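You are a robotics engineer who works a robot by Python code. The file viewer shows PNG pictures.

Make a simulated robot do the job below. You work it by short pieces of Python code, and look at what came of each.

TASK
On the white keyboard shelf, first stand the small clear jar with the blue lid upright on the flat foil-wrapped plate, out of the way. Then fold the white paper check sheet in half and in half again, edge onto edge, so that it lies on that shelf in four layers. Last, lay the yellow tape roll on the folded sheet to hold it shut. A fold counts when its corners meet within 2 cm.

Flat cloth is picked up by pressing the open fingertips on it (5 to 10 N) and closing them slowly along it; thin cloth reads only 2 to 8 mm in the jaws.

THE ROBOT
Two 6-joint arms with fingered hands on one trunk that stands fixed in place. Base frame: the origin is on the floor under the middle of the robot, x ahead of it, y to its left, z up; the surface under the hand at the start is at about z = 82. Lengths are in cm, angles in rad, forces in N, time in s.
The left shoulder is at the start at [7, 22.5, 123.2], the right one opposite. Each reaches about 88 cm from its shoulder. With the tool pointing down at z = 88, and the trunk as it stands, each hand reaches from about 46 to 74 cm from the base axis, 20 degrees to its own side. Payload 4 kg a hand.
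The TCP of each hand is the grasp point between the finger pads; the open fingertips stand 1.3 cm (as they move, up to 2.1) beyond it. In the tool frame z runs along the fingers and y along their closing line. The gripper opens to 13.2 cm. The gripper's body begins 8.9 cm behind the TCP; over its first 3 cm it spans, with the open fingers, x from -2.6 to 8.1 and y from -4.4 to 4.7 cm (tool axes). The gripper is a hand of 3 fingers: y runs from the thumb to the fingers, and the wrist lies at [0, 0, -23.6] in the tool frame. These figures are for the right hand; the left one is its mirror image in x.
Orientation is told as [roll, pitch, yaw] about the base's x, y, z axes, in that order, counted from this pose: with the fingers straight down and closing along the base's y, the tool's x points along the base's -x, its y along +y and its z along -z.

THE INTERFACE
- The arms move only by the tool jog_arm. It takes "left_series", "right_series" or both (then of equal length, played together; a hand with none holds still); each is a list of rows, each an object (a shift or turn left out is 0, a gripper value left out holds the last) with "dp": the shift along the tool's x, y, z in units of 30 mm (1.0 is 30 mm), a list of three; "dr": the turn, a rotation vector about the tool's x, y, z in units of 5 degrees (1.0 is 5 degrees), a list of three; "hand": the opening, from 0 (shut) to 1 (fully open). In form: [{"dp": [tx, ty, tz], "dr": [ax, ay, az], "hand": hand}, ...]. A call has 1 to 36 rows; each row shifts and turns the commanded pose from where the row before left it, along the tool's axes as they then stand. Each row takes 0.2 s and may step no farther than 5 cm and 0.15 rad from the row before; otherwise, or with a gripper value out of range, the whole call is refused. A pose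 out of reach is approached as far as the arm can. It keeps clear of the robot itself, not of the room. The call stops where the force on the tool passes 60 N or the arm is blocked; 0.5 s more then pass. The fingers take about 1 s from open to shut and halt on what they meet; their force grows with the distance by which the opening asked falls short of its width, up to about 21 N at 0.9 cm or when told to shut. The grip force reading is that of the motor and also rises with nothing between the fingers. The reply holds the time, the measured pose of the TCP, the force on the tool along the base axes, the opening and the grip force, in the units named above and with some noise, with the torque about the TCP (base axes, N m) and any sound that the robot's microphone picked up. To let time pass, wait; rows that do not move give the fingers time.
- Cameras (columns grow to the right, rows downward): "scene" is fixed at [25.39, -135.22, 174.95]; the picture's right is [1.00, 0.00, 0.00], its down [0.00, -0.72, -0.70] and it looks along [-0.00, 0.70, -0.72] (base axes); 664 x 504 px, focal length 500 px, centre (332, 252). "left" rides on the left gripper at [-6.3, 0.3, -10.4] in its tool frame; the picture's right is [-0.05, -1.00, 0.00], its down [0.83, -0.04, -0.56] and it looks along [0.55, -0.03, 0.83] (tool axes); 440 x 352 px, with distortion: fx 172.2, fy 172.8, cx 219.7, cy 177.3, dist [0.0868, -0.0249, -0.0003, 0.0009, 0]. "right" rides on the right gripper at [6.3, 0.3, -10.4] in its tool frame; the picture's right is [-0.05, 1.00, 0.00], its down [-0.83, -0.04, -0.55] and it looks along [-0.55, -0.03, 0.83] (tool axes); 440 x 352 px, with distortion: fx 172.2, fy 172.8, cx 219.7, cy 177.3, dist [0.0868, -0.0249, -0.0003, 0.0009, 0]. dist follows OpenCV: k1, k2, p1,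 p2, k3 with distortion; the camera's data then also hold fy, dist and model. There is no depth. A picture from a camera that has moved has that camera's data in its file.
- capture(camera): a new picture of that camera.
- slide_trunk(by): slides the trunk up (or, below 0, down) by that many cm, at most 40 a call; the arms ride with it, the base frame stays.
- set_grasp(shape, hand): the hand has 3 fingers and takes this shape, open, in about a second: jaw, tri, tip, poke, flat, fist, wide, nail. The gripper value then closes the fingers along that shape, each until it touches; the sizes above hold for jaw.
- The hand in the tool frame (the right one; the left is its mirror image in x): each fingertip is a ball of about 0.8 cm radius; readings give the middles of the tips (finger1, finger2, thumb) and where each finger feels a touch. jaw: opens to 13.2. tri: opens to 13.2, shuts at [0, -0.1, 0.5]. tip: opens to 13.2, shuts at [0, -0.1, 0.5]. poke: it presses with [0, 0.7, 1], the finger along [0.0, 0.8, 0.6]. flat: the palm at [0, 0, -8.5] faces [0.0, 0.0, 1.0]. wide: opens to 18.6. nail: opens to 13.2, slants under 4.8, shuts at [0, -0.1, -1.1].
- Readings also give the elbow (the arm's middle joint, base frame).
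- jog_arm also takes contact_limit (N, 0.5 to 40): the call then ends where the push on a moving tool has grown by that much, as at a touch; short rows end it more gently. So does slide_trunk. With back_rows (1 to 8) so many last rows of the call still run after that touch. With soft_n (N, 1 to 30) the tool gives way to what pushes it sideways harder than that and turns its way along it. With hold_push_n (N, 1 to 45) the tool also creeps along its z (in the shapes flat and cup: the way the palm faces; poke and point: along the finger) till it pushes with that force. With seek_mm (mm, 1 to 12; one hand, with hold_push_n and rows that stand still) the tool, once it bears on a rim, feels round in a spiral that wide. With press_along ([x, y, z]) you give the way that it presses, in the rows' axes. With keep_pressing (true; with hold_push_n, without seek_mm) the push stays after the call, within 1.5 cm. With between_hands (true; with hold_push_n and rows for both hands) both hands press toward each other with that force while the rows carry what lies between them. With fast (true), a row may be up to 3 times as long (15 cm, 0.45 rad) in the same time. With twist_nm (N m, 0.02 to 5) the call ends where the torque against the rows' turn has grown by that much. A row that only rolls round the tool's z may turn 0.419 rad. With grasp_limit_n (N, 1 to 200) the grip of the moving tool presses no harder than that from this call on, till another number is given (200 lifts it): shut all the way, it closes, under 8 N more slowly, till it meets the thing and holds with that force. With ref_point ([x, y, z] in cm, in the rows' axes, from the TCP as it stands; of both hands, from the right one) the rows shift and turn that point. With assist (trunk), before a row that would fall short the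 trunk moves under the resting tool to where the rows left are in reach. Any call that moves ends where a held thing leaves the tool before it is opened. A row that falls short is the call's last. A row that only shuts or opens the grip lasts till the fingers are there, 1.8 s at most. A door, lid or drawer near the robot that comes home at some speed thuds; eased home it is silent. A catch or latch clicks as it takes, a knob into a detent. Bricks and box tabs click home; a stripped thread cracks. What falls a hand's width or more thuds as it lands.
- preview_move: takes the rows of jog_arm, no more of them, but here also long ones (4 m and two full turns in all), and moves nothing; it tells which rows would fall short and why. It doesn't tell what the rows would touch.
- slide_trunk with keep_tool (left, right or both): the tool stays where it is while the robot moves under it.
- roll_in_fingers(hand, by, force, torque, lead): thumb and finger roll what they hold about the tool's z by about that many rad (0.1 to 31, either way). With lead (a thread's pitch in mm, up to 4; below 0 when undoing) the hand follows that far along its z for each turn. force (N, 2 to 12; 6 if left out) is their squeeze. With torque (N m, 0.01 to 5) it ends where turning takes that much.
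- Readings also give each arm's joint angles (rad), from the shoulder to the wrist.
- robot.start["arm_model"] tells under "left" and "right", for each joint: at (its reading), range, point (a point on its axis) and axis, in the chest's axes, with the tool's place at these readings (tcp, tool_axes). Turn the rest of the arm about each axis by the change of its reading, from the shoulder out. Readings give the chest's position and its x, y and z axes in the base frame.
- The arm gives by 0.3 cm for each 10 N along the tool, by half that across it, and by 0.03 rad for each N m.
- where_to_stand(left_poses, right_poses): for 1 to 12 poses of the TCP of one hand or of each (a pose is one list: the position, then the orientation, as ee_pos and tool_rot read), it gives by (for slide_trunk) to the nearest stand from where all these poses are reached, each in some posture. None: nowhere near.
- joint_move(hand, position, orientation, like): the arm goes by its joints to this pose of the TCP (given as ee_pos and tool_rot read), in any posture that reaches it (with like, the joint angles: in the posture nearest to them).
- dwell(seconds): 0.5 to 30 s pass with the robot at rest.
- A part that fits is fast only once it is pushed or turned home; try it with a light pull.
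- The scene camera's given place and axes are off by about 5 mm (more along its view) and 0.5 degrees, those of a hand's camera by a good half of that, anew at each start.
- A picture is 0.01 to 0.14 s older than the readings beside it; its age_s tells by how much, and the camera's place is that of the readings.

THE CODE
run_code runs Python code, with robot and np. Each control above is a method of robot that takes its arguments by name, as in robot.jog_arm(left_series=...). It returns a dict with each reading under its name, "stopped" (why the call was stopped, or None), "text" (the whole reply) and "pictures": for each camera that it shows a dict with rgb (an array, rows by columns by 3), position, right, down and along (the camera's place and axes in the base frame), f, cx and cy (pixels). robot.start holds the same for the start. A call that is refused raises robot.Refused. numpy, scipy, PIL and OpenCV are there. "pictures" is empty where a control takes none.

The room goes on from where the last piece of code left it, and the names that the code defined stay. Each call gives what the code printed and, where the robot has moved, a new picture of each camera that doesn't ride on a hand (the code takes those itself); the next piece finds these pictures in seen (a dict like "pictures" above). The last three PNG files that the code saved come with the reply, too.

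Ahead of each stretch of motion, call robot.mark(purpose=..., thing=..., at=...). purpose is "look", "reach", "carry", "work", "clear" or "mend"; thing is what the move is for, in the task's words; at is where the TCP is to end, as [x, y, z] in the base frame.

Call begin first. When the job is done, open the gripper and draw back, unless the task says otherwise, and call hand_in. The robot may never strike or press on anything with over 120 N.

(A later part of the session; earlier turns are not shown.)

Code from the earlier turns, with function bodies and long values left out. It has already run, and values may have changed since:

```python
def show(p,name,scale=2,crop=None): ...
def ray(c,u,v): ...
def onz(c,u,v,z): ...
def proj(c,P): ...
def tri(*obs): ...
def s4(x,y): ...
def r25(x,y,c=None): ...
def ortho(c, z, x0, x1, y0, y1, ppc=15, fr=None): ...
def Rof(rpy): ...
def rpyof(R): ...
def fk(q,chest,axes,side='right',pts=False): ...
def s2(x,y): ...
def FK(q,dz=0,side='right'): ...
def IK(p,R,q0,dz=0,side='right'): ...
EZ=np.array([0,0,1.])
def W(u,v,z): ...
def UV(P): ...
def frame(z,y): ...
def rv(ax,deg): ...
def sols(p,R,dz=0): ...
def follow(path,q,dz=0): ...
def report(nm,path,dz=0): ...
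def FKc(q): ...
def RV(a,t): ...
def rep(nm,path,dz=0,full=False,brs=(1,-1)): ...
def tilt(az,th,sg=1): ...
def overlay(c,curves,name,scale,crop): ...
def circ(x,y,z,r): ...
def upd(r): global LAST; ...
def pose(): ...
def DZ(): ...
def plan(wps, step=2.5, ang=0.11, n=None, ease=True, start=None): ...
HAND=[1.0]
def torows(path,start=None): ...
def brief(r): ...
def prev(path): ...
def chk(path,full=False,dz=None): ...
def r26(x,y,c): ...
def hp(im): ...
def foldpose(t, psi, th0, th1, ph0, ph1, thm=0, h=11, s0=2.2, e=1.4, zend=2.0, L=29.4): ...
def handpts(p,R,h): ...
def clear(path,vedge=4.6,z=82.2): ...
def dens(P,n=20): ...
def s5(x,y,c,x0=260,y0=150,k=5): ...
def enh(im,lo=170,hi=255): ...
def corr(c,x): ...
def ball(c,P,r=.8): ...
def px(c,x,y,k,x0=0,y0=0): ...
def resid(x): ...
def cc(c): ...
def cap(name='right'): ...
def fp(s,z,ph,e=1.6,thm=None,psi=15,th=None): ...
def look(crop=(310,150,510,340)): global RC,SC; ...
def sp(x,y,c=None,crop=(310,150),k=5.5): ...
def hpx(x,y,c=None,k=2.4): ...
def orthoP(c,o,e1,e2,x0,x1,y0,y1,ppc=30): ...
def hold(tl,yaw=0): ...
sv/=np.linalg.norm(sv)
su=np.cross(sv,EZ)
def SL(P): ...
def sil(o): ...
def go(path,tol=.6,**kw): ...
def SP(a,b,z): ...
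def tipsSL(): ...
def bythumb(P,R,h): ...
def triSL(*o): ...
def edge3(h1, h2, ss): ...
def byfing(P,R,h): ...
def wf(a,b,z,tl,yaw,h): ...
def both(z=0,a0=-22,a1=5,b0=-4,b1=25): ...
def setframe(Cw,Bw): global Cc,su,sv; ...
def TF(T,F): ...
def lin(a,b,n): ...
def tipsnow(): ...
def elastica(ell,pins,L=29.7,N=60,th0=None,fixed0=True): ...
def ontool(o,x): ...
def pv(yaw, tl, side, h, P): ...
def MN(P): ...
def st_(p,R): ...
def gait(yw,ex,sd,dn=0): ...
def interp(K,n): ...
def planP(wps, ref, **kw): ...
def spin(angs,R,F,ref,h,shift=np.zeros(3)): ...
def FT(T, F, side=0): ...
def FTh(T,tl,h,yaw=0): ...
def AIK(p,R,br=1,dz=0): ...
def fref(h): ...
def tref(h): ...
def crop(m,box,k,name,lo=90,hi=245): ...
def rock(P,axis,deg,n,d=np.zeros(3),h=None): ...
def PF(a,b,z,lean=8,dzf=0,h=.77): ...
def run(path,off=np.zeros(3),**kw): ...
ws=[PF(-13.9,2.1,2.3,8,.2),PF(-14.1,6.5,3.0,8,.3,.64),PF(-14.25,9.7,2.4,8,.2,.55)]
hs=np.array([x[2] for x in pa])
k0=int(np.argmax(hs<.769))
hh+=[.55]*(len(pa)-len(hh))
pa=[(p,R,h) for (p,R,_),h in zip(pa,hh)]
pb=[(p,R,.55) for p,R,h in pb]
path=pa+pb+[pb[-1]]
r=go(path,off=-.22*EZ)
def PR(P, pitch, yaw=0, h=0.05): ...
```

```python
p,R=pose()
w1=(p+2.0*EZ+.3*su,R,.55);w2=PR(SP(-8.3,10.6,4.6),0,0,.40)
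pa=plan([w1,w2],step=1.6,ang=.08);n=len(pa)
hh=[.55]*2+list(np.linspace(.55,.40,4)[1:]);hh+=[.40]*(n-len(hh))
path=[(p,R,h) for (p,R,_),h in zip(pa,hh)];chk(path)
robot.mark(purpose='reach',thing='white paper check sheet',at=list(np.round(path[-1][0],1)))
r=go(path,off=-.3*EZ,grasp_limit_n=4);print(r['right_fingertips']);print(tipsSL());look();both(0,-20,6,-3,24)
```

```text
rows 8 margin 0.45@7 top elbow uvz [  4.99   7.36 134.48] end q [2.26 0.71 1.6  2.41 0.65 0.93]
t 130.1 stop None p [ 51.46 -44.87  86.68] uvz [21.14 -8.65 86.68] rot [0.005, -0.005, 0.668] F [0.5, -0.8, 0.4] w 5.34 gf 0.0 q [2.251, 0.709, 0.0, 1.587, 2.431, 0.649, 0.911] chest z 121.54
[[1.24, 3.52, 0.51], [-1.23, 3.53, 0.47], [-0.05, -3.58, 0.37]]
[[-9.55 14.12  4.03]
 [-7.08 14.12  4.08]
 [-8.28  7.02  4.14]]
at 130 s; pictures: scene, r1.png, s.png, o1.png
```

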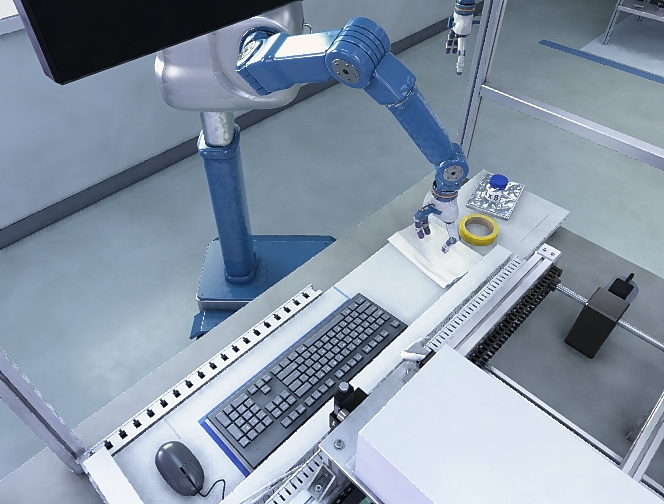

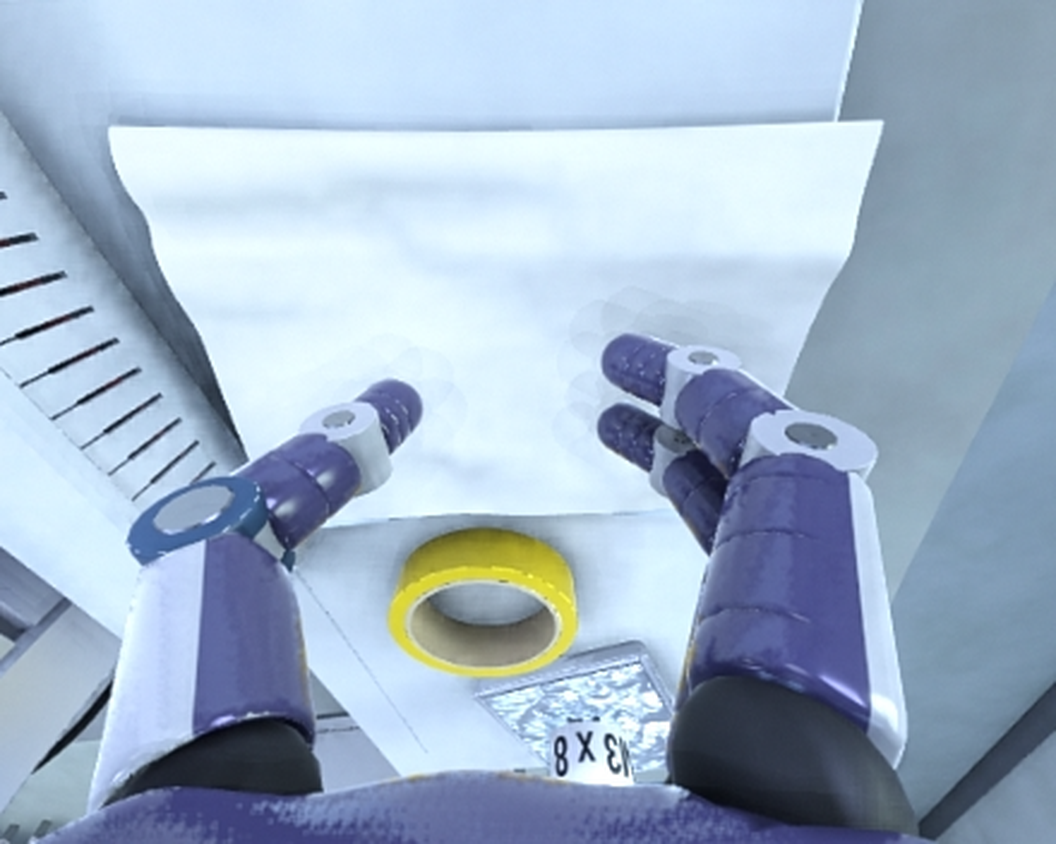

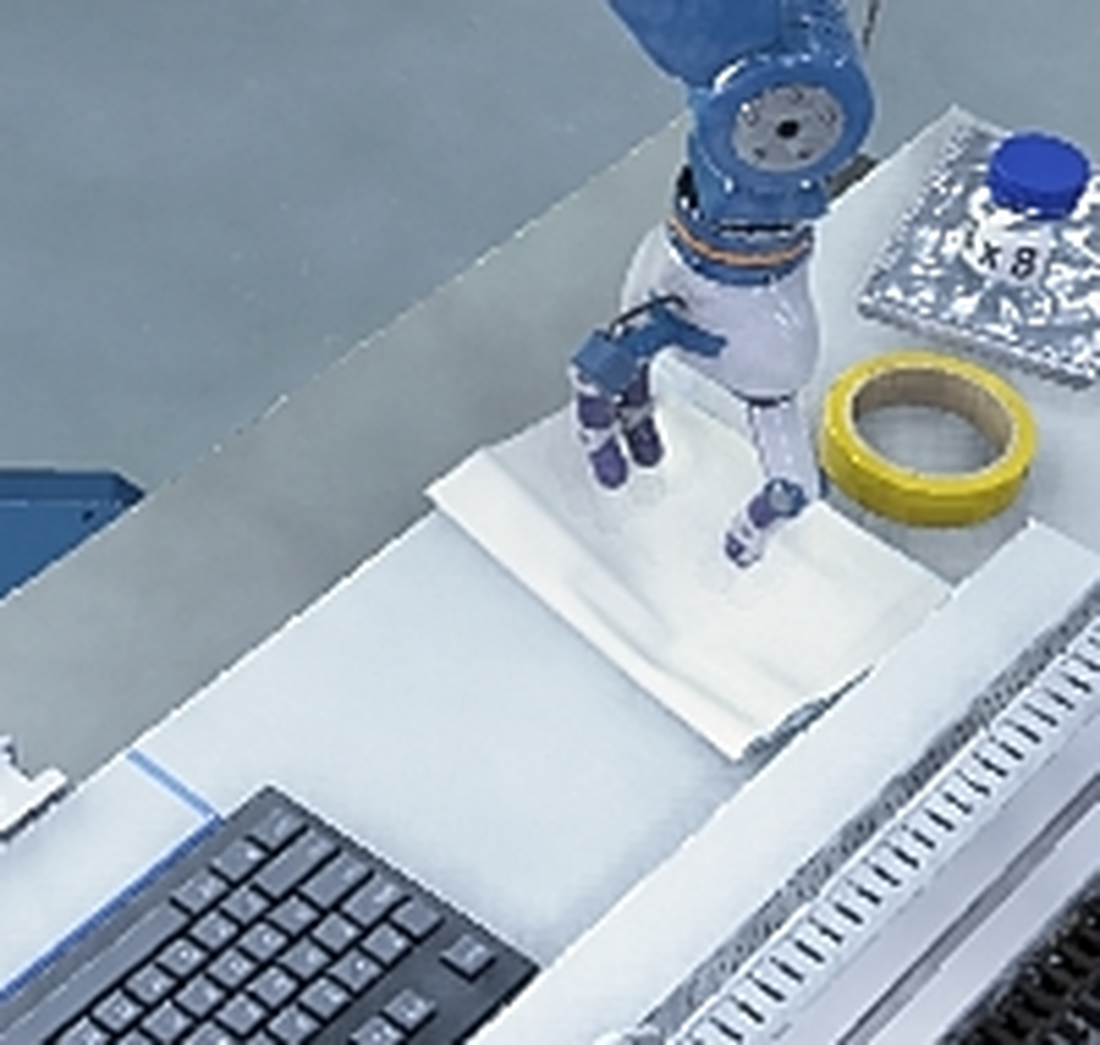

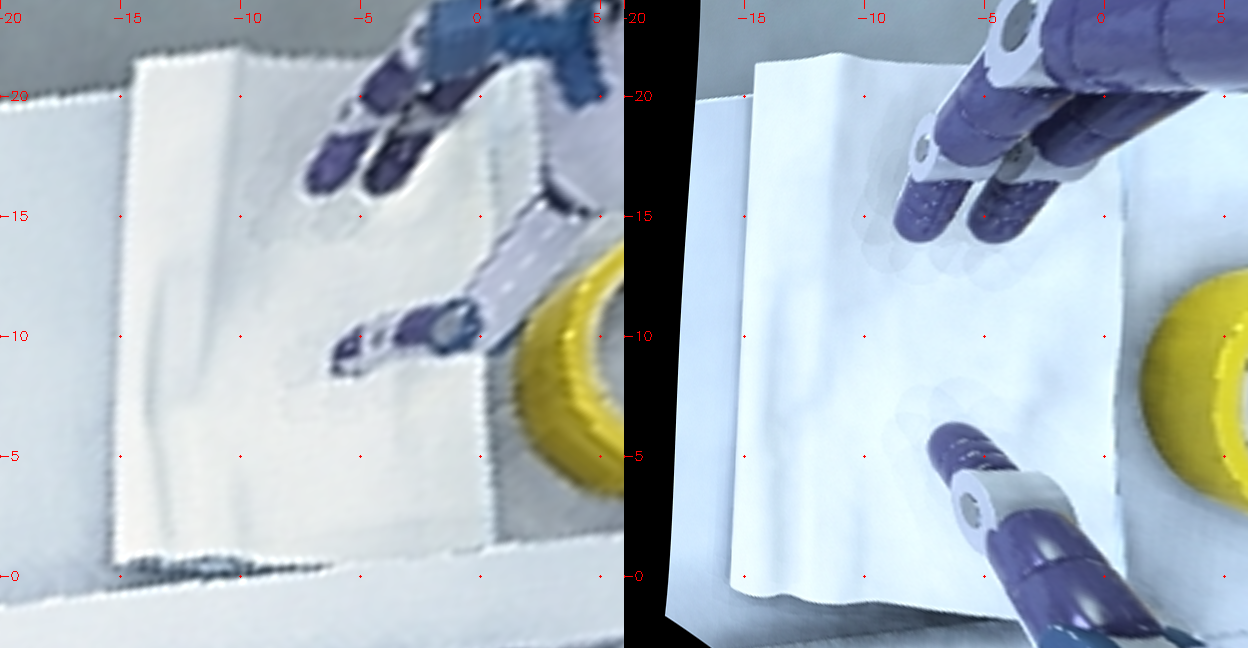

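```python
print(triSL(sp(737,759),hpx(109,126)));print(triSL(sp(426,492),hpx(883,120)))
print(triSL(sp(480,449),hpx(851,259)))
```

```text
(array([-15.59,   0.17,   0.69]), [0.03, 0.03])
(array([-14.56,  21.16,   0.31]), [0.01, 0.01])
(array([-11.21,  21.06,   1.27]), [0.01, 0.01])
at 130 s; pictures: none, as the robot has not moved
```

```python
setframe(SP(-.61,-.56,0),SP(.42,20.43,0))
w1=PR(SP(-9.0,10.52,2.6),0,0,.40);w2=PR(SP(-9.0,10.52,1.0),0,0,.40)
path=plan([w1,w2],step=.7);chk(path)
robot.mark(purpose='work',thing='white paper check sheet',at=list(np.round(path[-1][0],1)))
r=go(path);print(r['right_fingertips'],r['right_moment']);print(tipsSL())
look();both(0,-20,6,-3,24)
```

```text
len 21.0 angle -9.4 [ 27.52 -20.62  82.15] [30.95  0.12 82.15]
rows 7 margin 0.41@6 top elbow uvz [  7.13   7.15 134.07] end q [2.16 0.7  1.56 2.45 0.58 0.93]
t 131.9 stop None p [ 50.89 -45.34  83.43] uvz [20.4  -8.58 83.43] rot [0.004, -0.001, 0.622] F [-1.2, 0.1, 9.3] w 5.36 gf 0.0 q [2.162, 0.702, 0.0, 1.559, 2.461, 0.583, 0.927] chest z 121.49
[[1.14, 3.35, 0.47], [-1.23, 3.41, 0.49], [0.03, -3.68, 0.42]] [0.08, 0.07, 0.0]
[[-10.13  14.06   0.82]
 [ -7.76  14.13   0.8 ]
 [ -9.02   7.03   0.85]]
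at 132 s; pictures: scene, r1.png, s.png, o1.png
```

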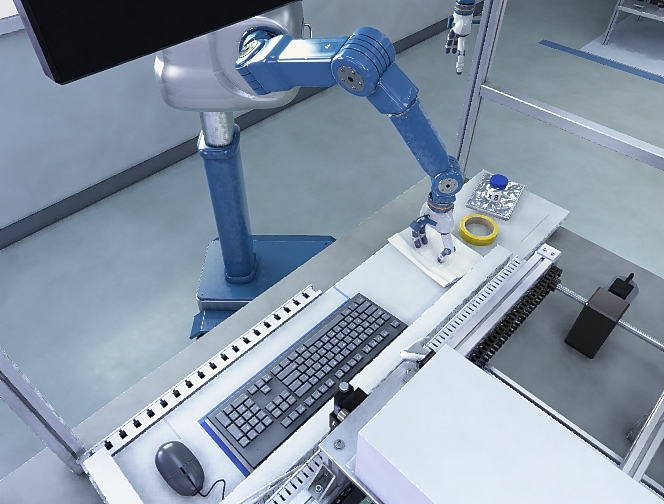

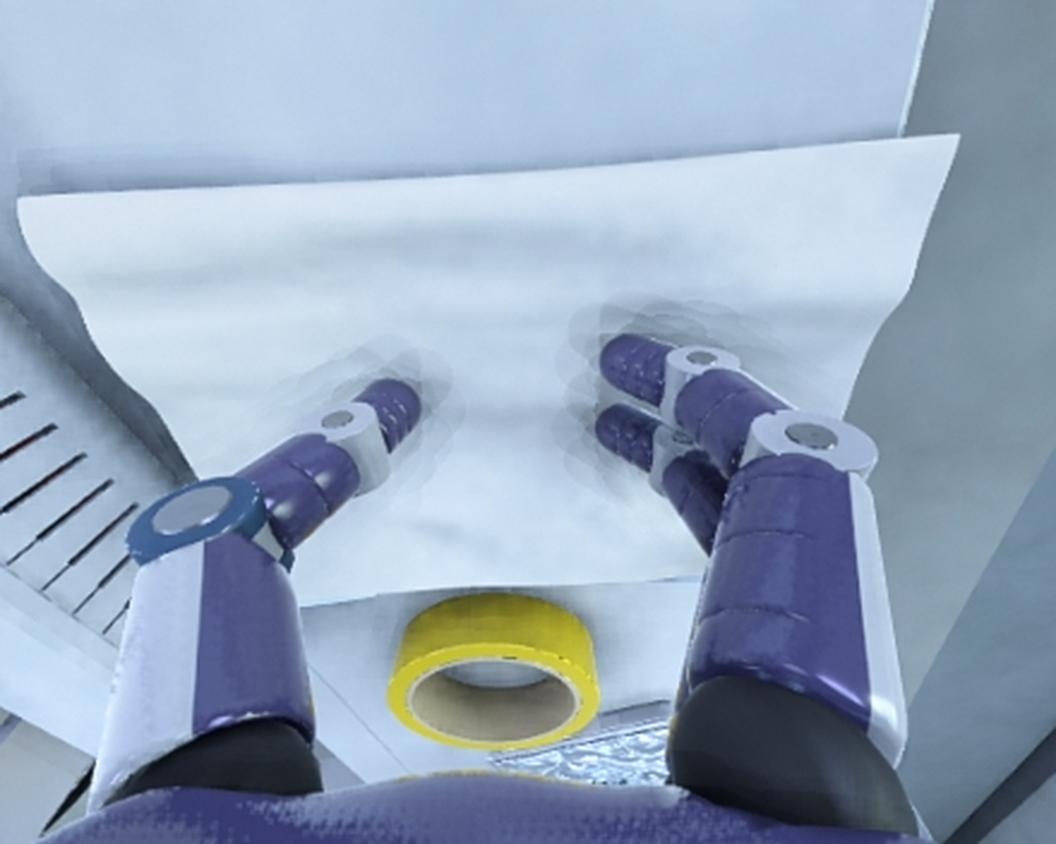

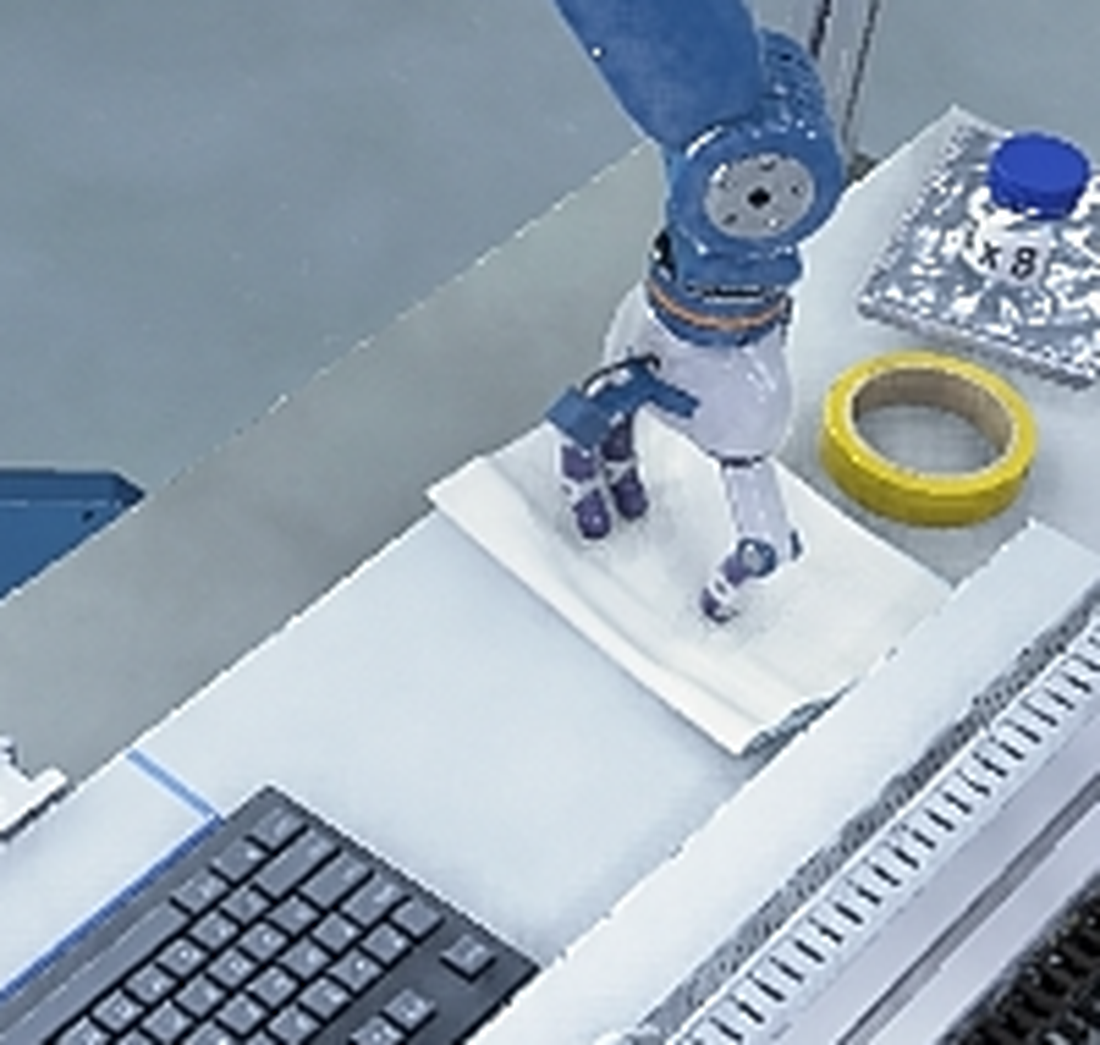

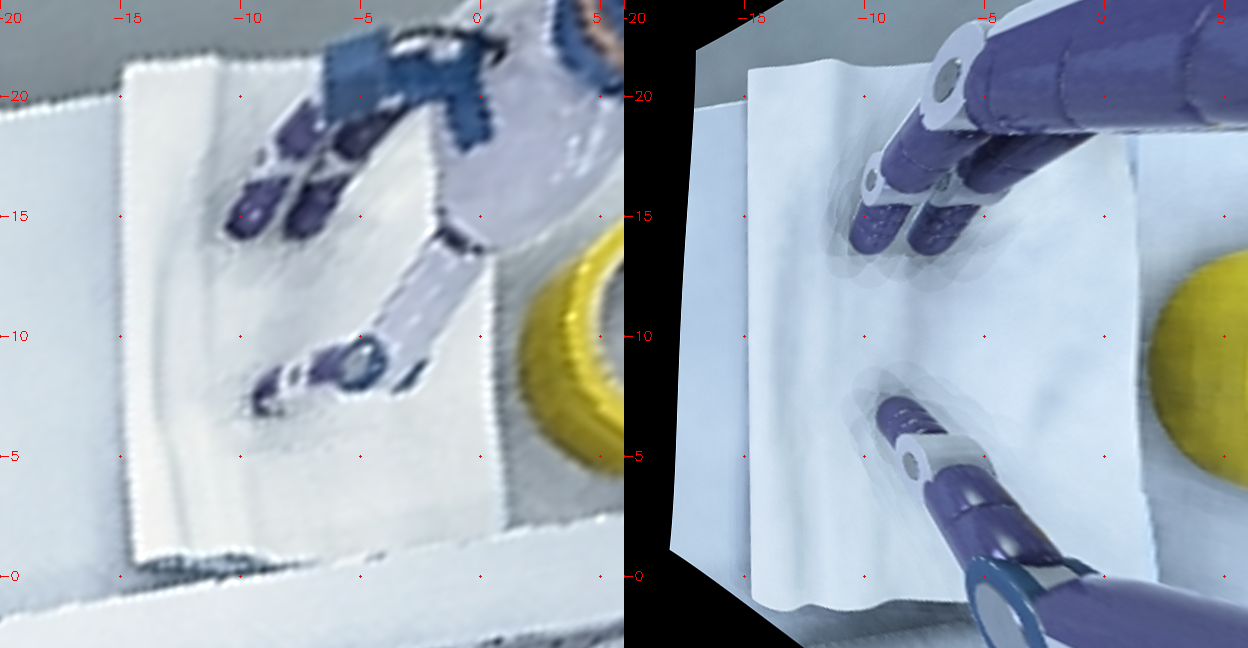

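```python
p,R=pose()
path=[(p,R,h) for h in np.linspace(.40,.17,6)[1:]]
r=run(path,hold_push_n=9);print(r['right_fingertips'],r['right_moment']);print(tipsSL())
look();both(0,-20,6,-3,24)
```

```text
t 133.4 stop None p [ 50.9  -45.31  83.44] uvz [20.43 -8.56 83.44] rot [0.002, -0.001, 0.622] F [-0.8, -0.5, 8.5] w 4.7 gf 3.6 q [2.162, 0.7, 0.0, 1.56, 2.457, 0.583, 0.929] chest z 121.47
[[1.24, 3.19, 0.46], [-1.15, 3.12, 0.46], [-0.09, -3.21, 0.41]] [0.0, 0.04, -0.07]
[[-10.21  13.92   0.84]
 [ -7.82  13.85   0.84]
 [ -8.87   7.52   0.87]]
at 134 s; pictures: scene, r1.png, s.png, o1.png
```

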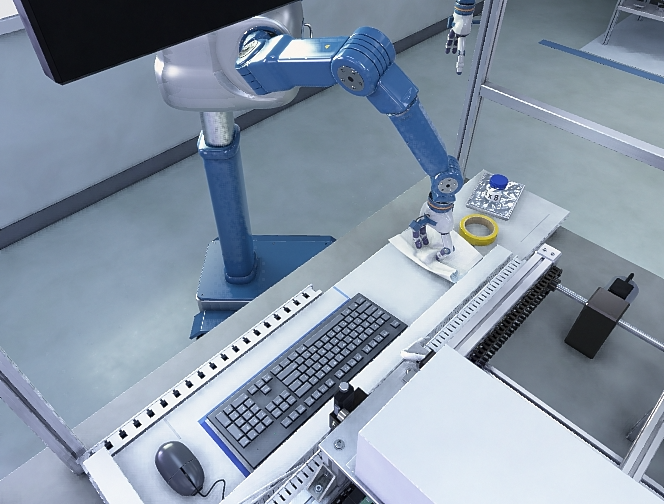

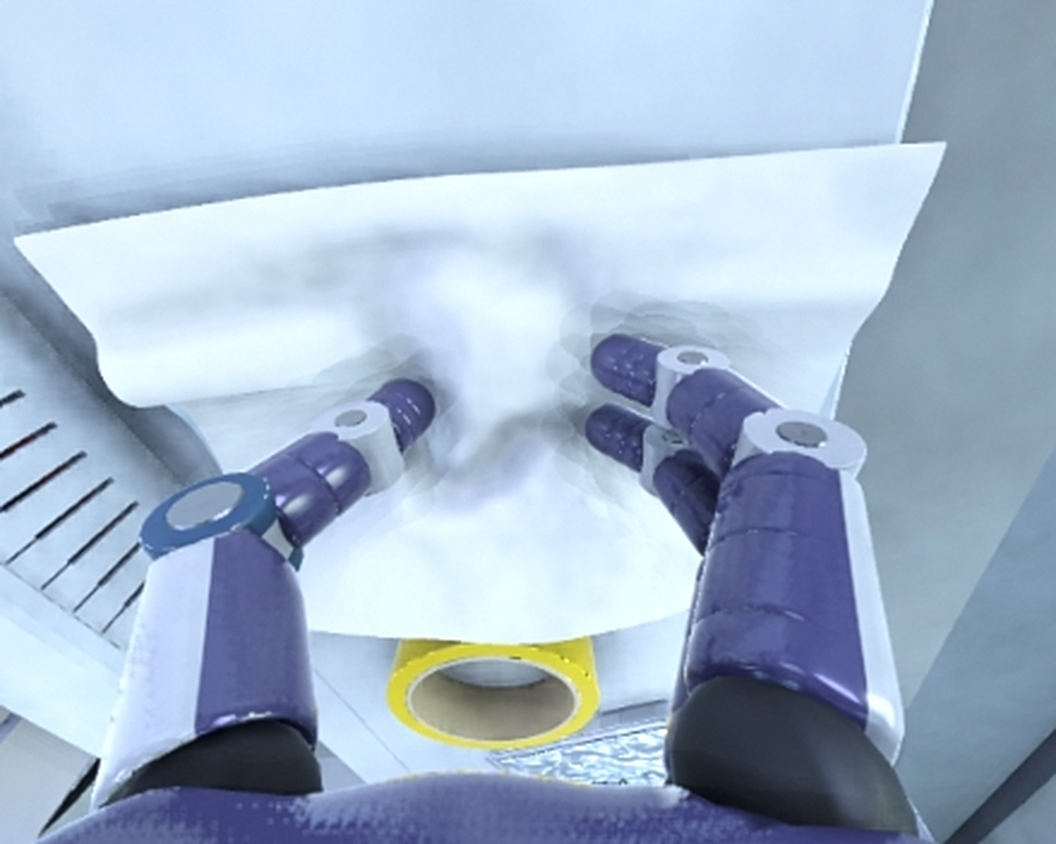

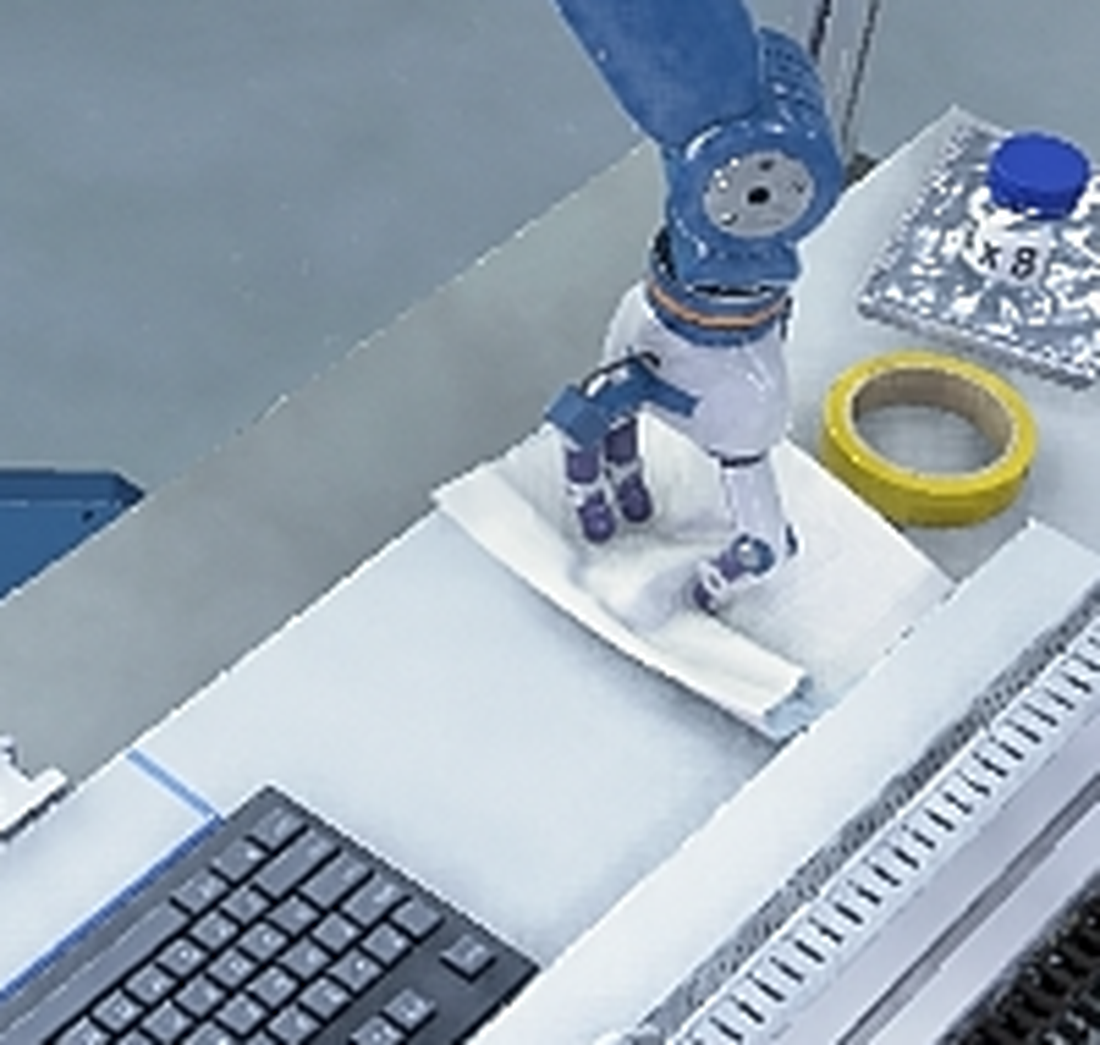

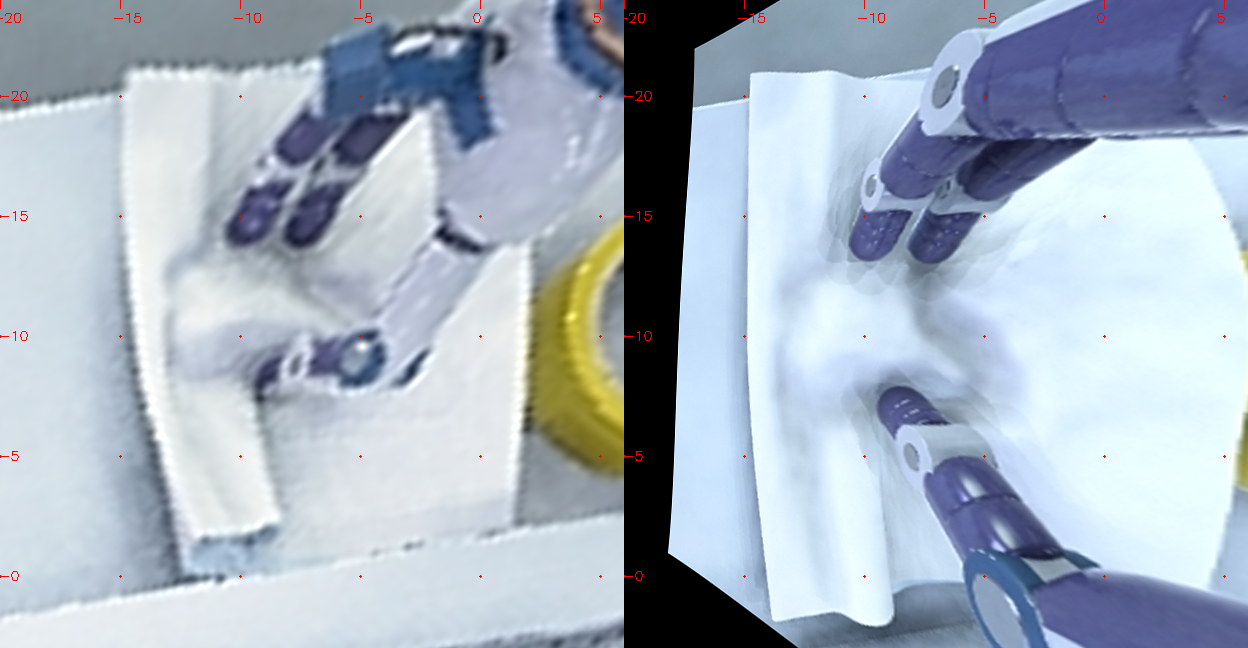

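```python
p,R=pose()
w1=(p+1.6*EZ,R,.46);w2=PR(SP(-13.0,10.5,3.6),0,0,.46)
path=[(p-.1*EZ,R,.40),(p+.3*EZ,R,.46)]+plan([w1,w2],step=1.2,start=(p+.3*EZ,R))
path=path[:1]+[(p,R,.46) for p,R,h in path[1:]];chk(path)
robot.mark(purpose='mend',thing='white paper check sheet',at=list(np.round(path[-1][0],1)))
r=go(path,off=-.28*EZ);print(r['right_fingertips']);print(tipsSL());look();both(0,-20,6,-3,24)
```

```text
rows 8 margin 0.42@0 top elbow uvz [  6.27   6.92 133.42] end q [2.34 0.9  1.66 2.15 0.69 1.06]
t 135.9 stop None p [ 47.83 -48.01  85.78] uvz [16.35 -8.3  85.78] rot [0.001, -0.003, 0.622] F [0.6, 0.2, -0.9] w 6.08 gf 0.1 q [2.335, 0.902, 0.0, 1.658, 2.162, 0.691, 1.054] chest z 121.59
[[1.25, 3.93, 0.47], [-1.22, 3.77, 0.51], [-0.04, -4.03, 0.4]]
[[-14.28  14.25   3.16]
 [-11.81  14.09   3.13]
 [-12.99   6.29   3.23]]
at 136 s; pictures: scene, r1.png, s.png, o1.png
```

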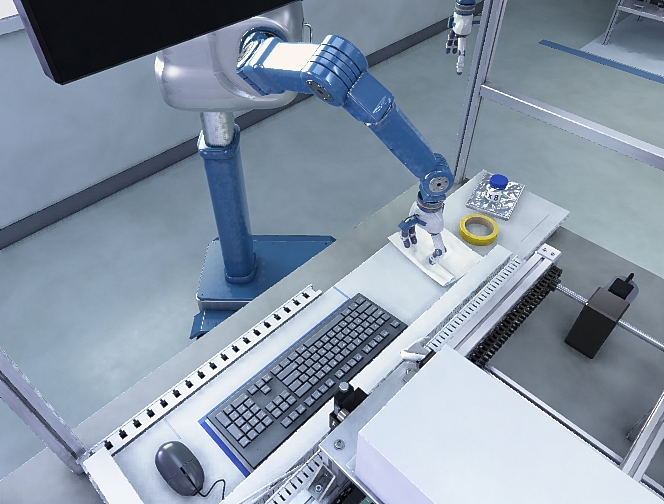

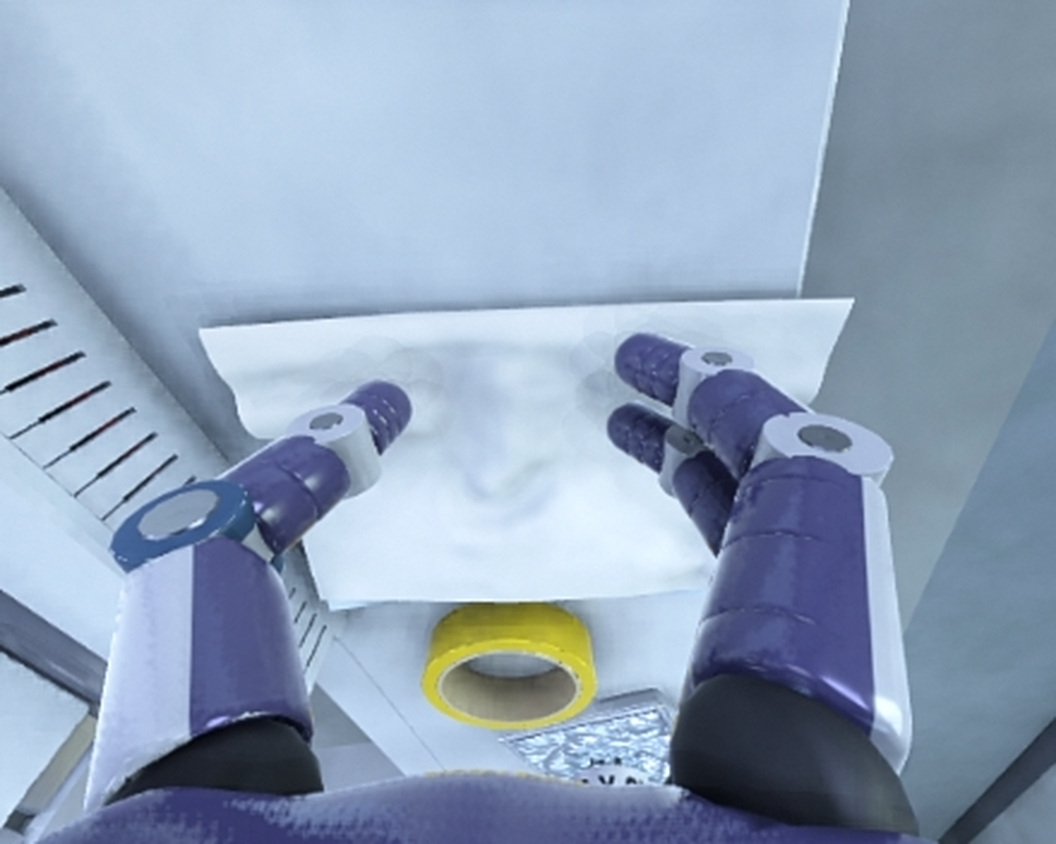

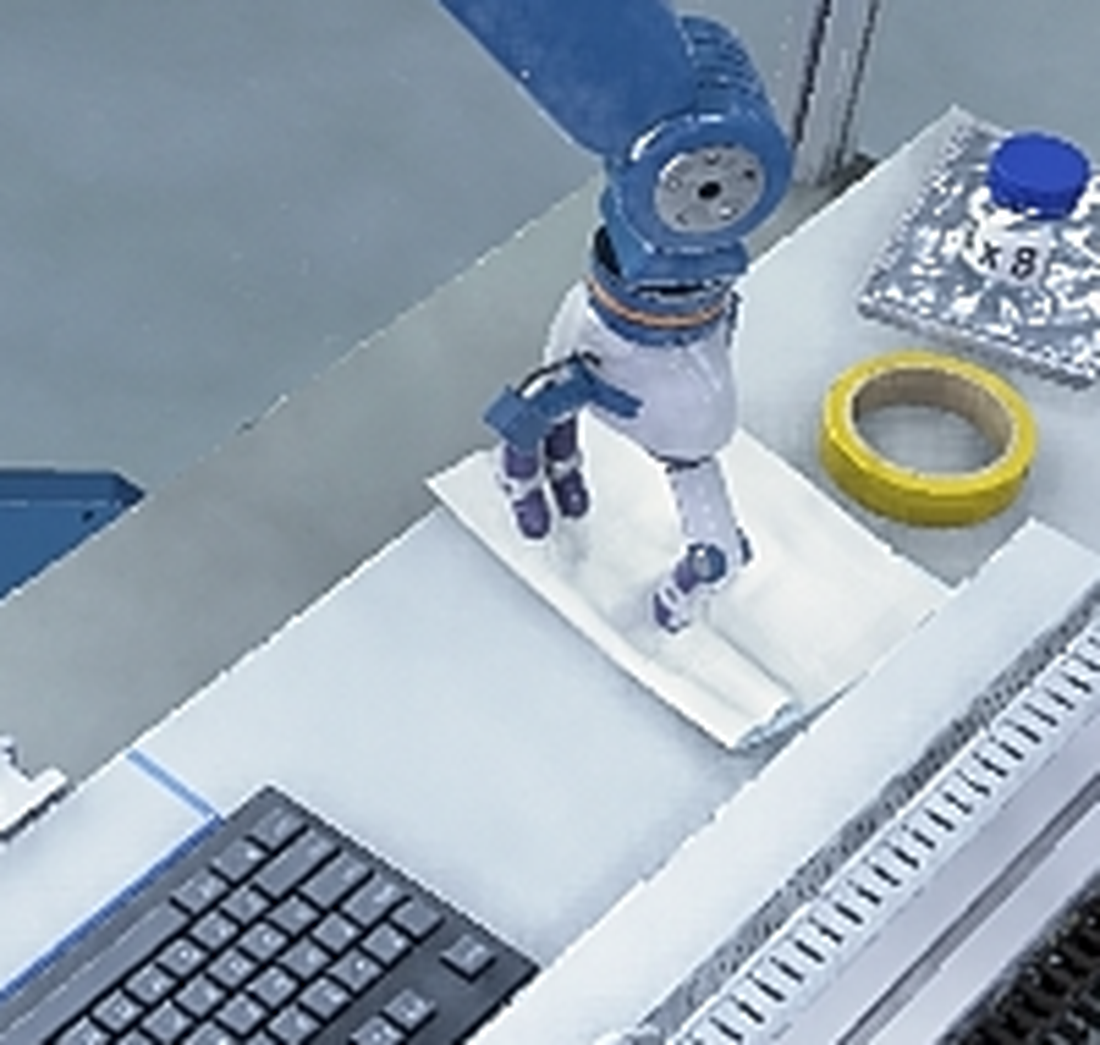

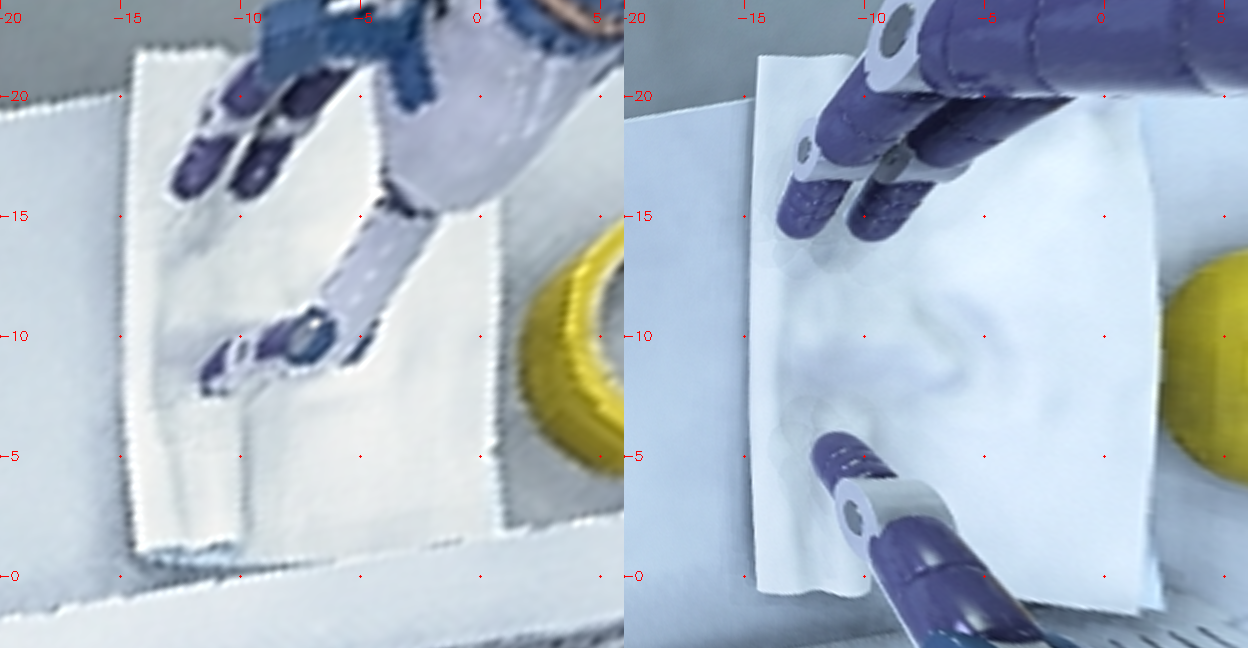

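```python
print(triSL(sp(731,750),hpx(199,329)));print(triSL(sp(425,482),hpx(854,298)))
ims=[robot.capture(camera='right')['pictures']['right']['rgb'].astype(float) for i in range(5)]
m=np.mean(ims,0);crop(m,(70,105,370,270),4,'r1.png',170,245)
ims=[robot.capture(camera='scene')['pictures']['scene']['rgb'].astype(float) for i in range(6)]
crop(np.mean(ims,0),(380,205,495,295),10,'s.png',150,250)
```

```text
(array([-14.95,   0.37,   1.01]), [0.13, 0.13])
(array([-14.46,  21.68,   0.1 ]), [0.06, 0.06])
at 136 s; pictures: r1.png, s.png
```

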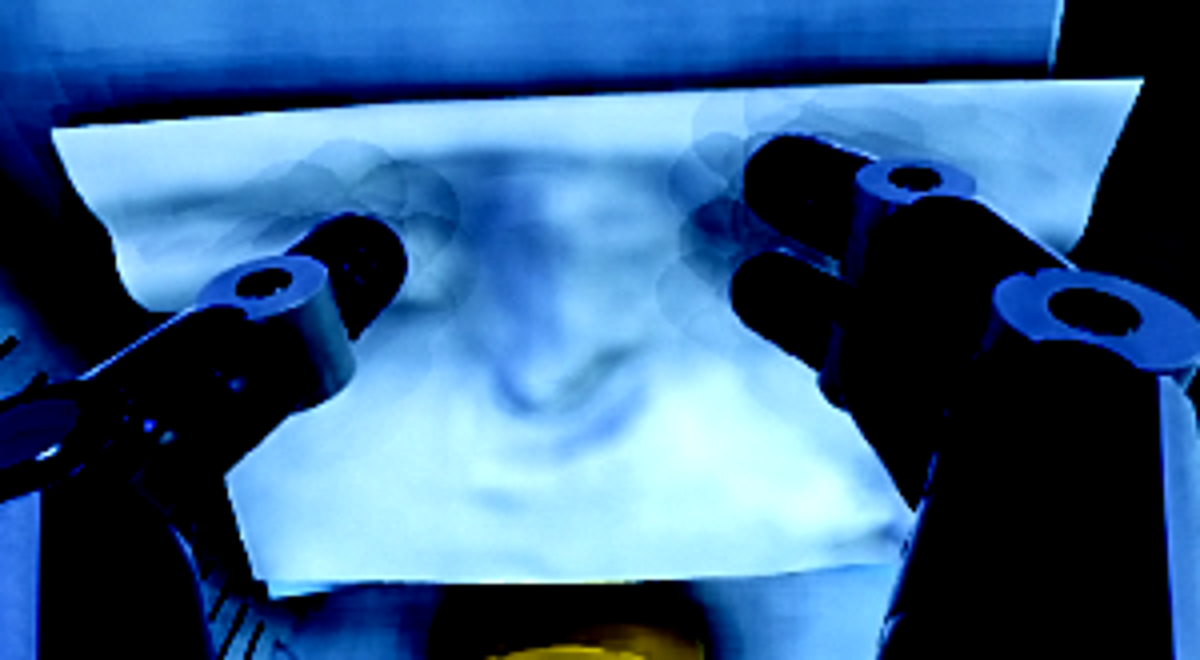

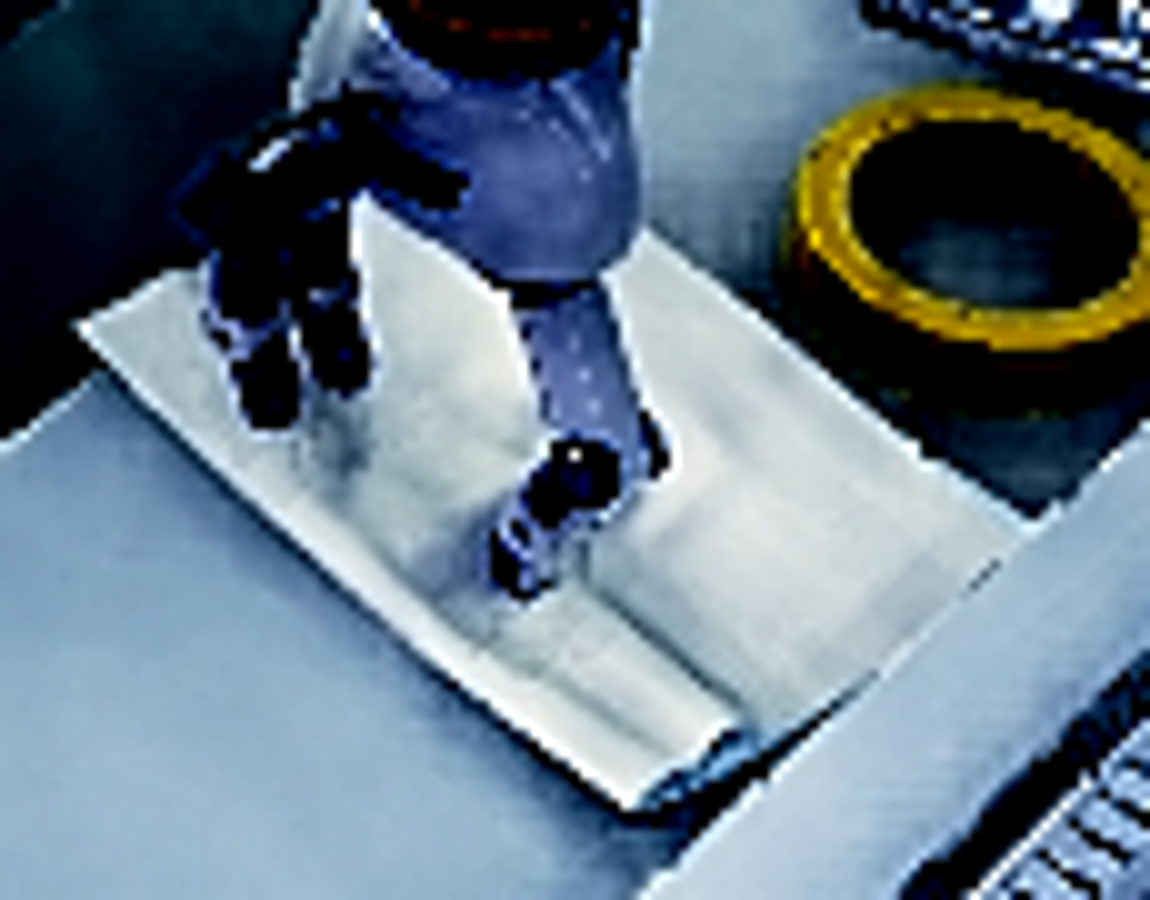

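```python
w1=PR(SP(-13.05,10.8,2.4),0,-1,.46);w2=PR(SP(-13.05,10.8,.95),0,-1,.46)
path=plan([w1,w2],step=.7);chk(path)
robot.mark(purpose='work',thing='white paper check sheet',at=list(np.round(path[-1][0],1)))
r=go(path);print(r['right_fingertips'],r['right_moment']);print(tipsSL())
look();both(0,-20,6,-3,24)
```

```text
rows 5 margin 0.64@0 top elbow uvz [  1.25   7.16 132.67] end q [2.24 0.87 1.64 2.2  0.61 1.06]
t 137.4 stop None p [ 47.51 -47.47  83.38] uvz [16.5  -7.69 83.38] rot [0.004, 0.006, 0.607] F [1.0, -0.4, 8.0] w 6.03 gf 0.1 q [2.248, 0.86, 0.0, 1.641, 2.21, 0.621, 1.054] chest z 121.59
[[1.2, 3.84, 0.56], [-1.26, 3.65, 0.5], [-0.04, -4.03, 0.4]] [0.17, 0.1, -0.01]
[[-14.13  14.81   0.69]
 [-11.67  14.58   0.74]
 [-13.     6.92   0.81]]
at 138 s; pictures: scene, r1.png, s.png, o1.png
```

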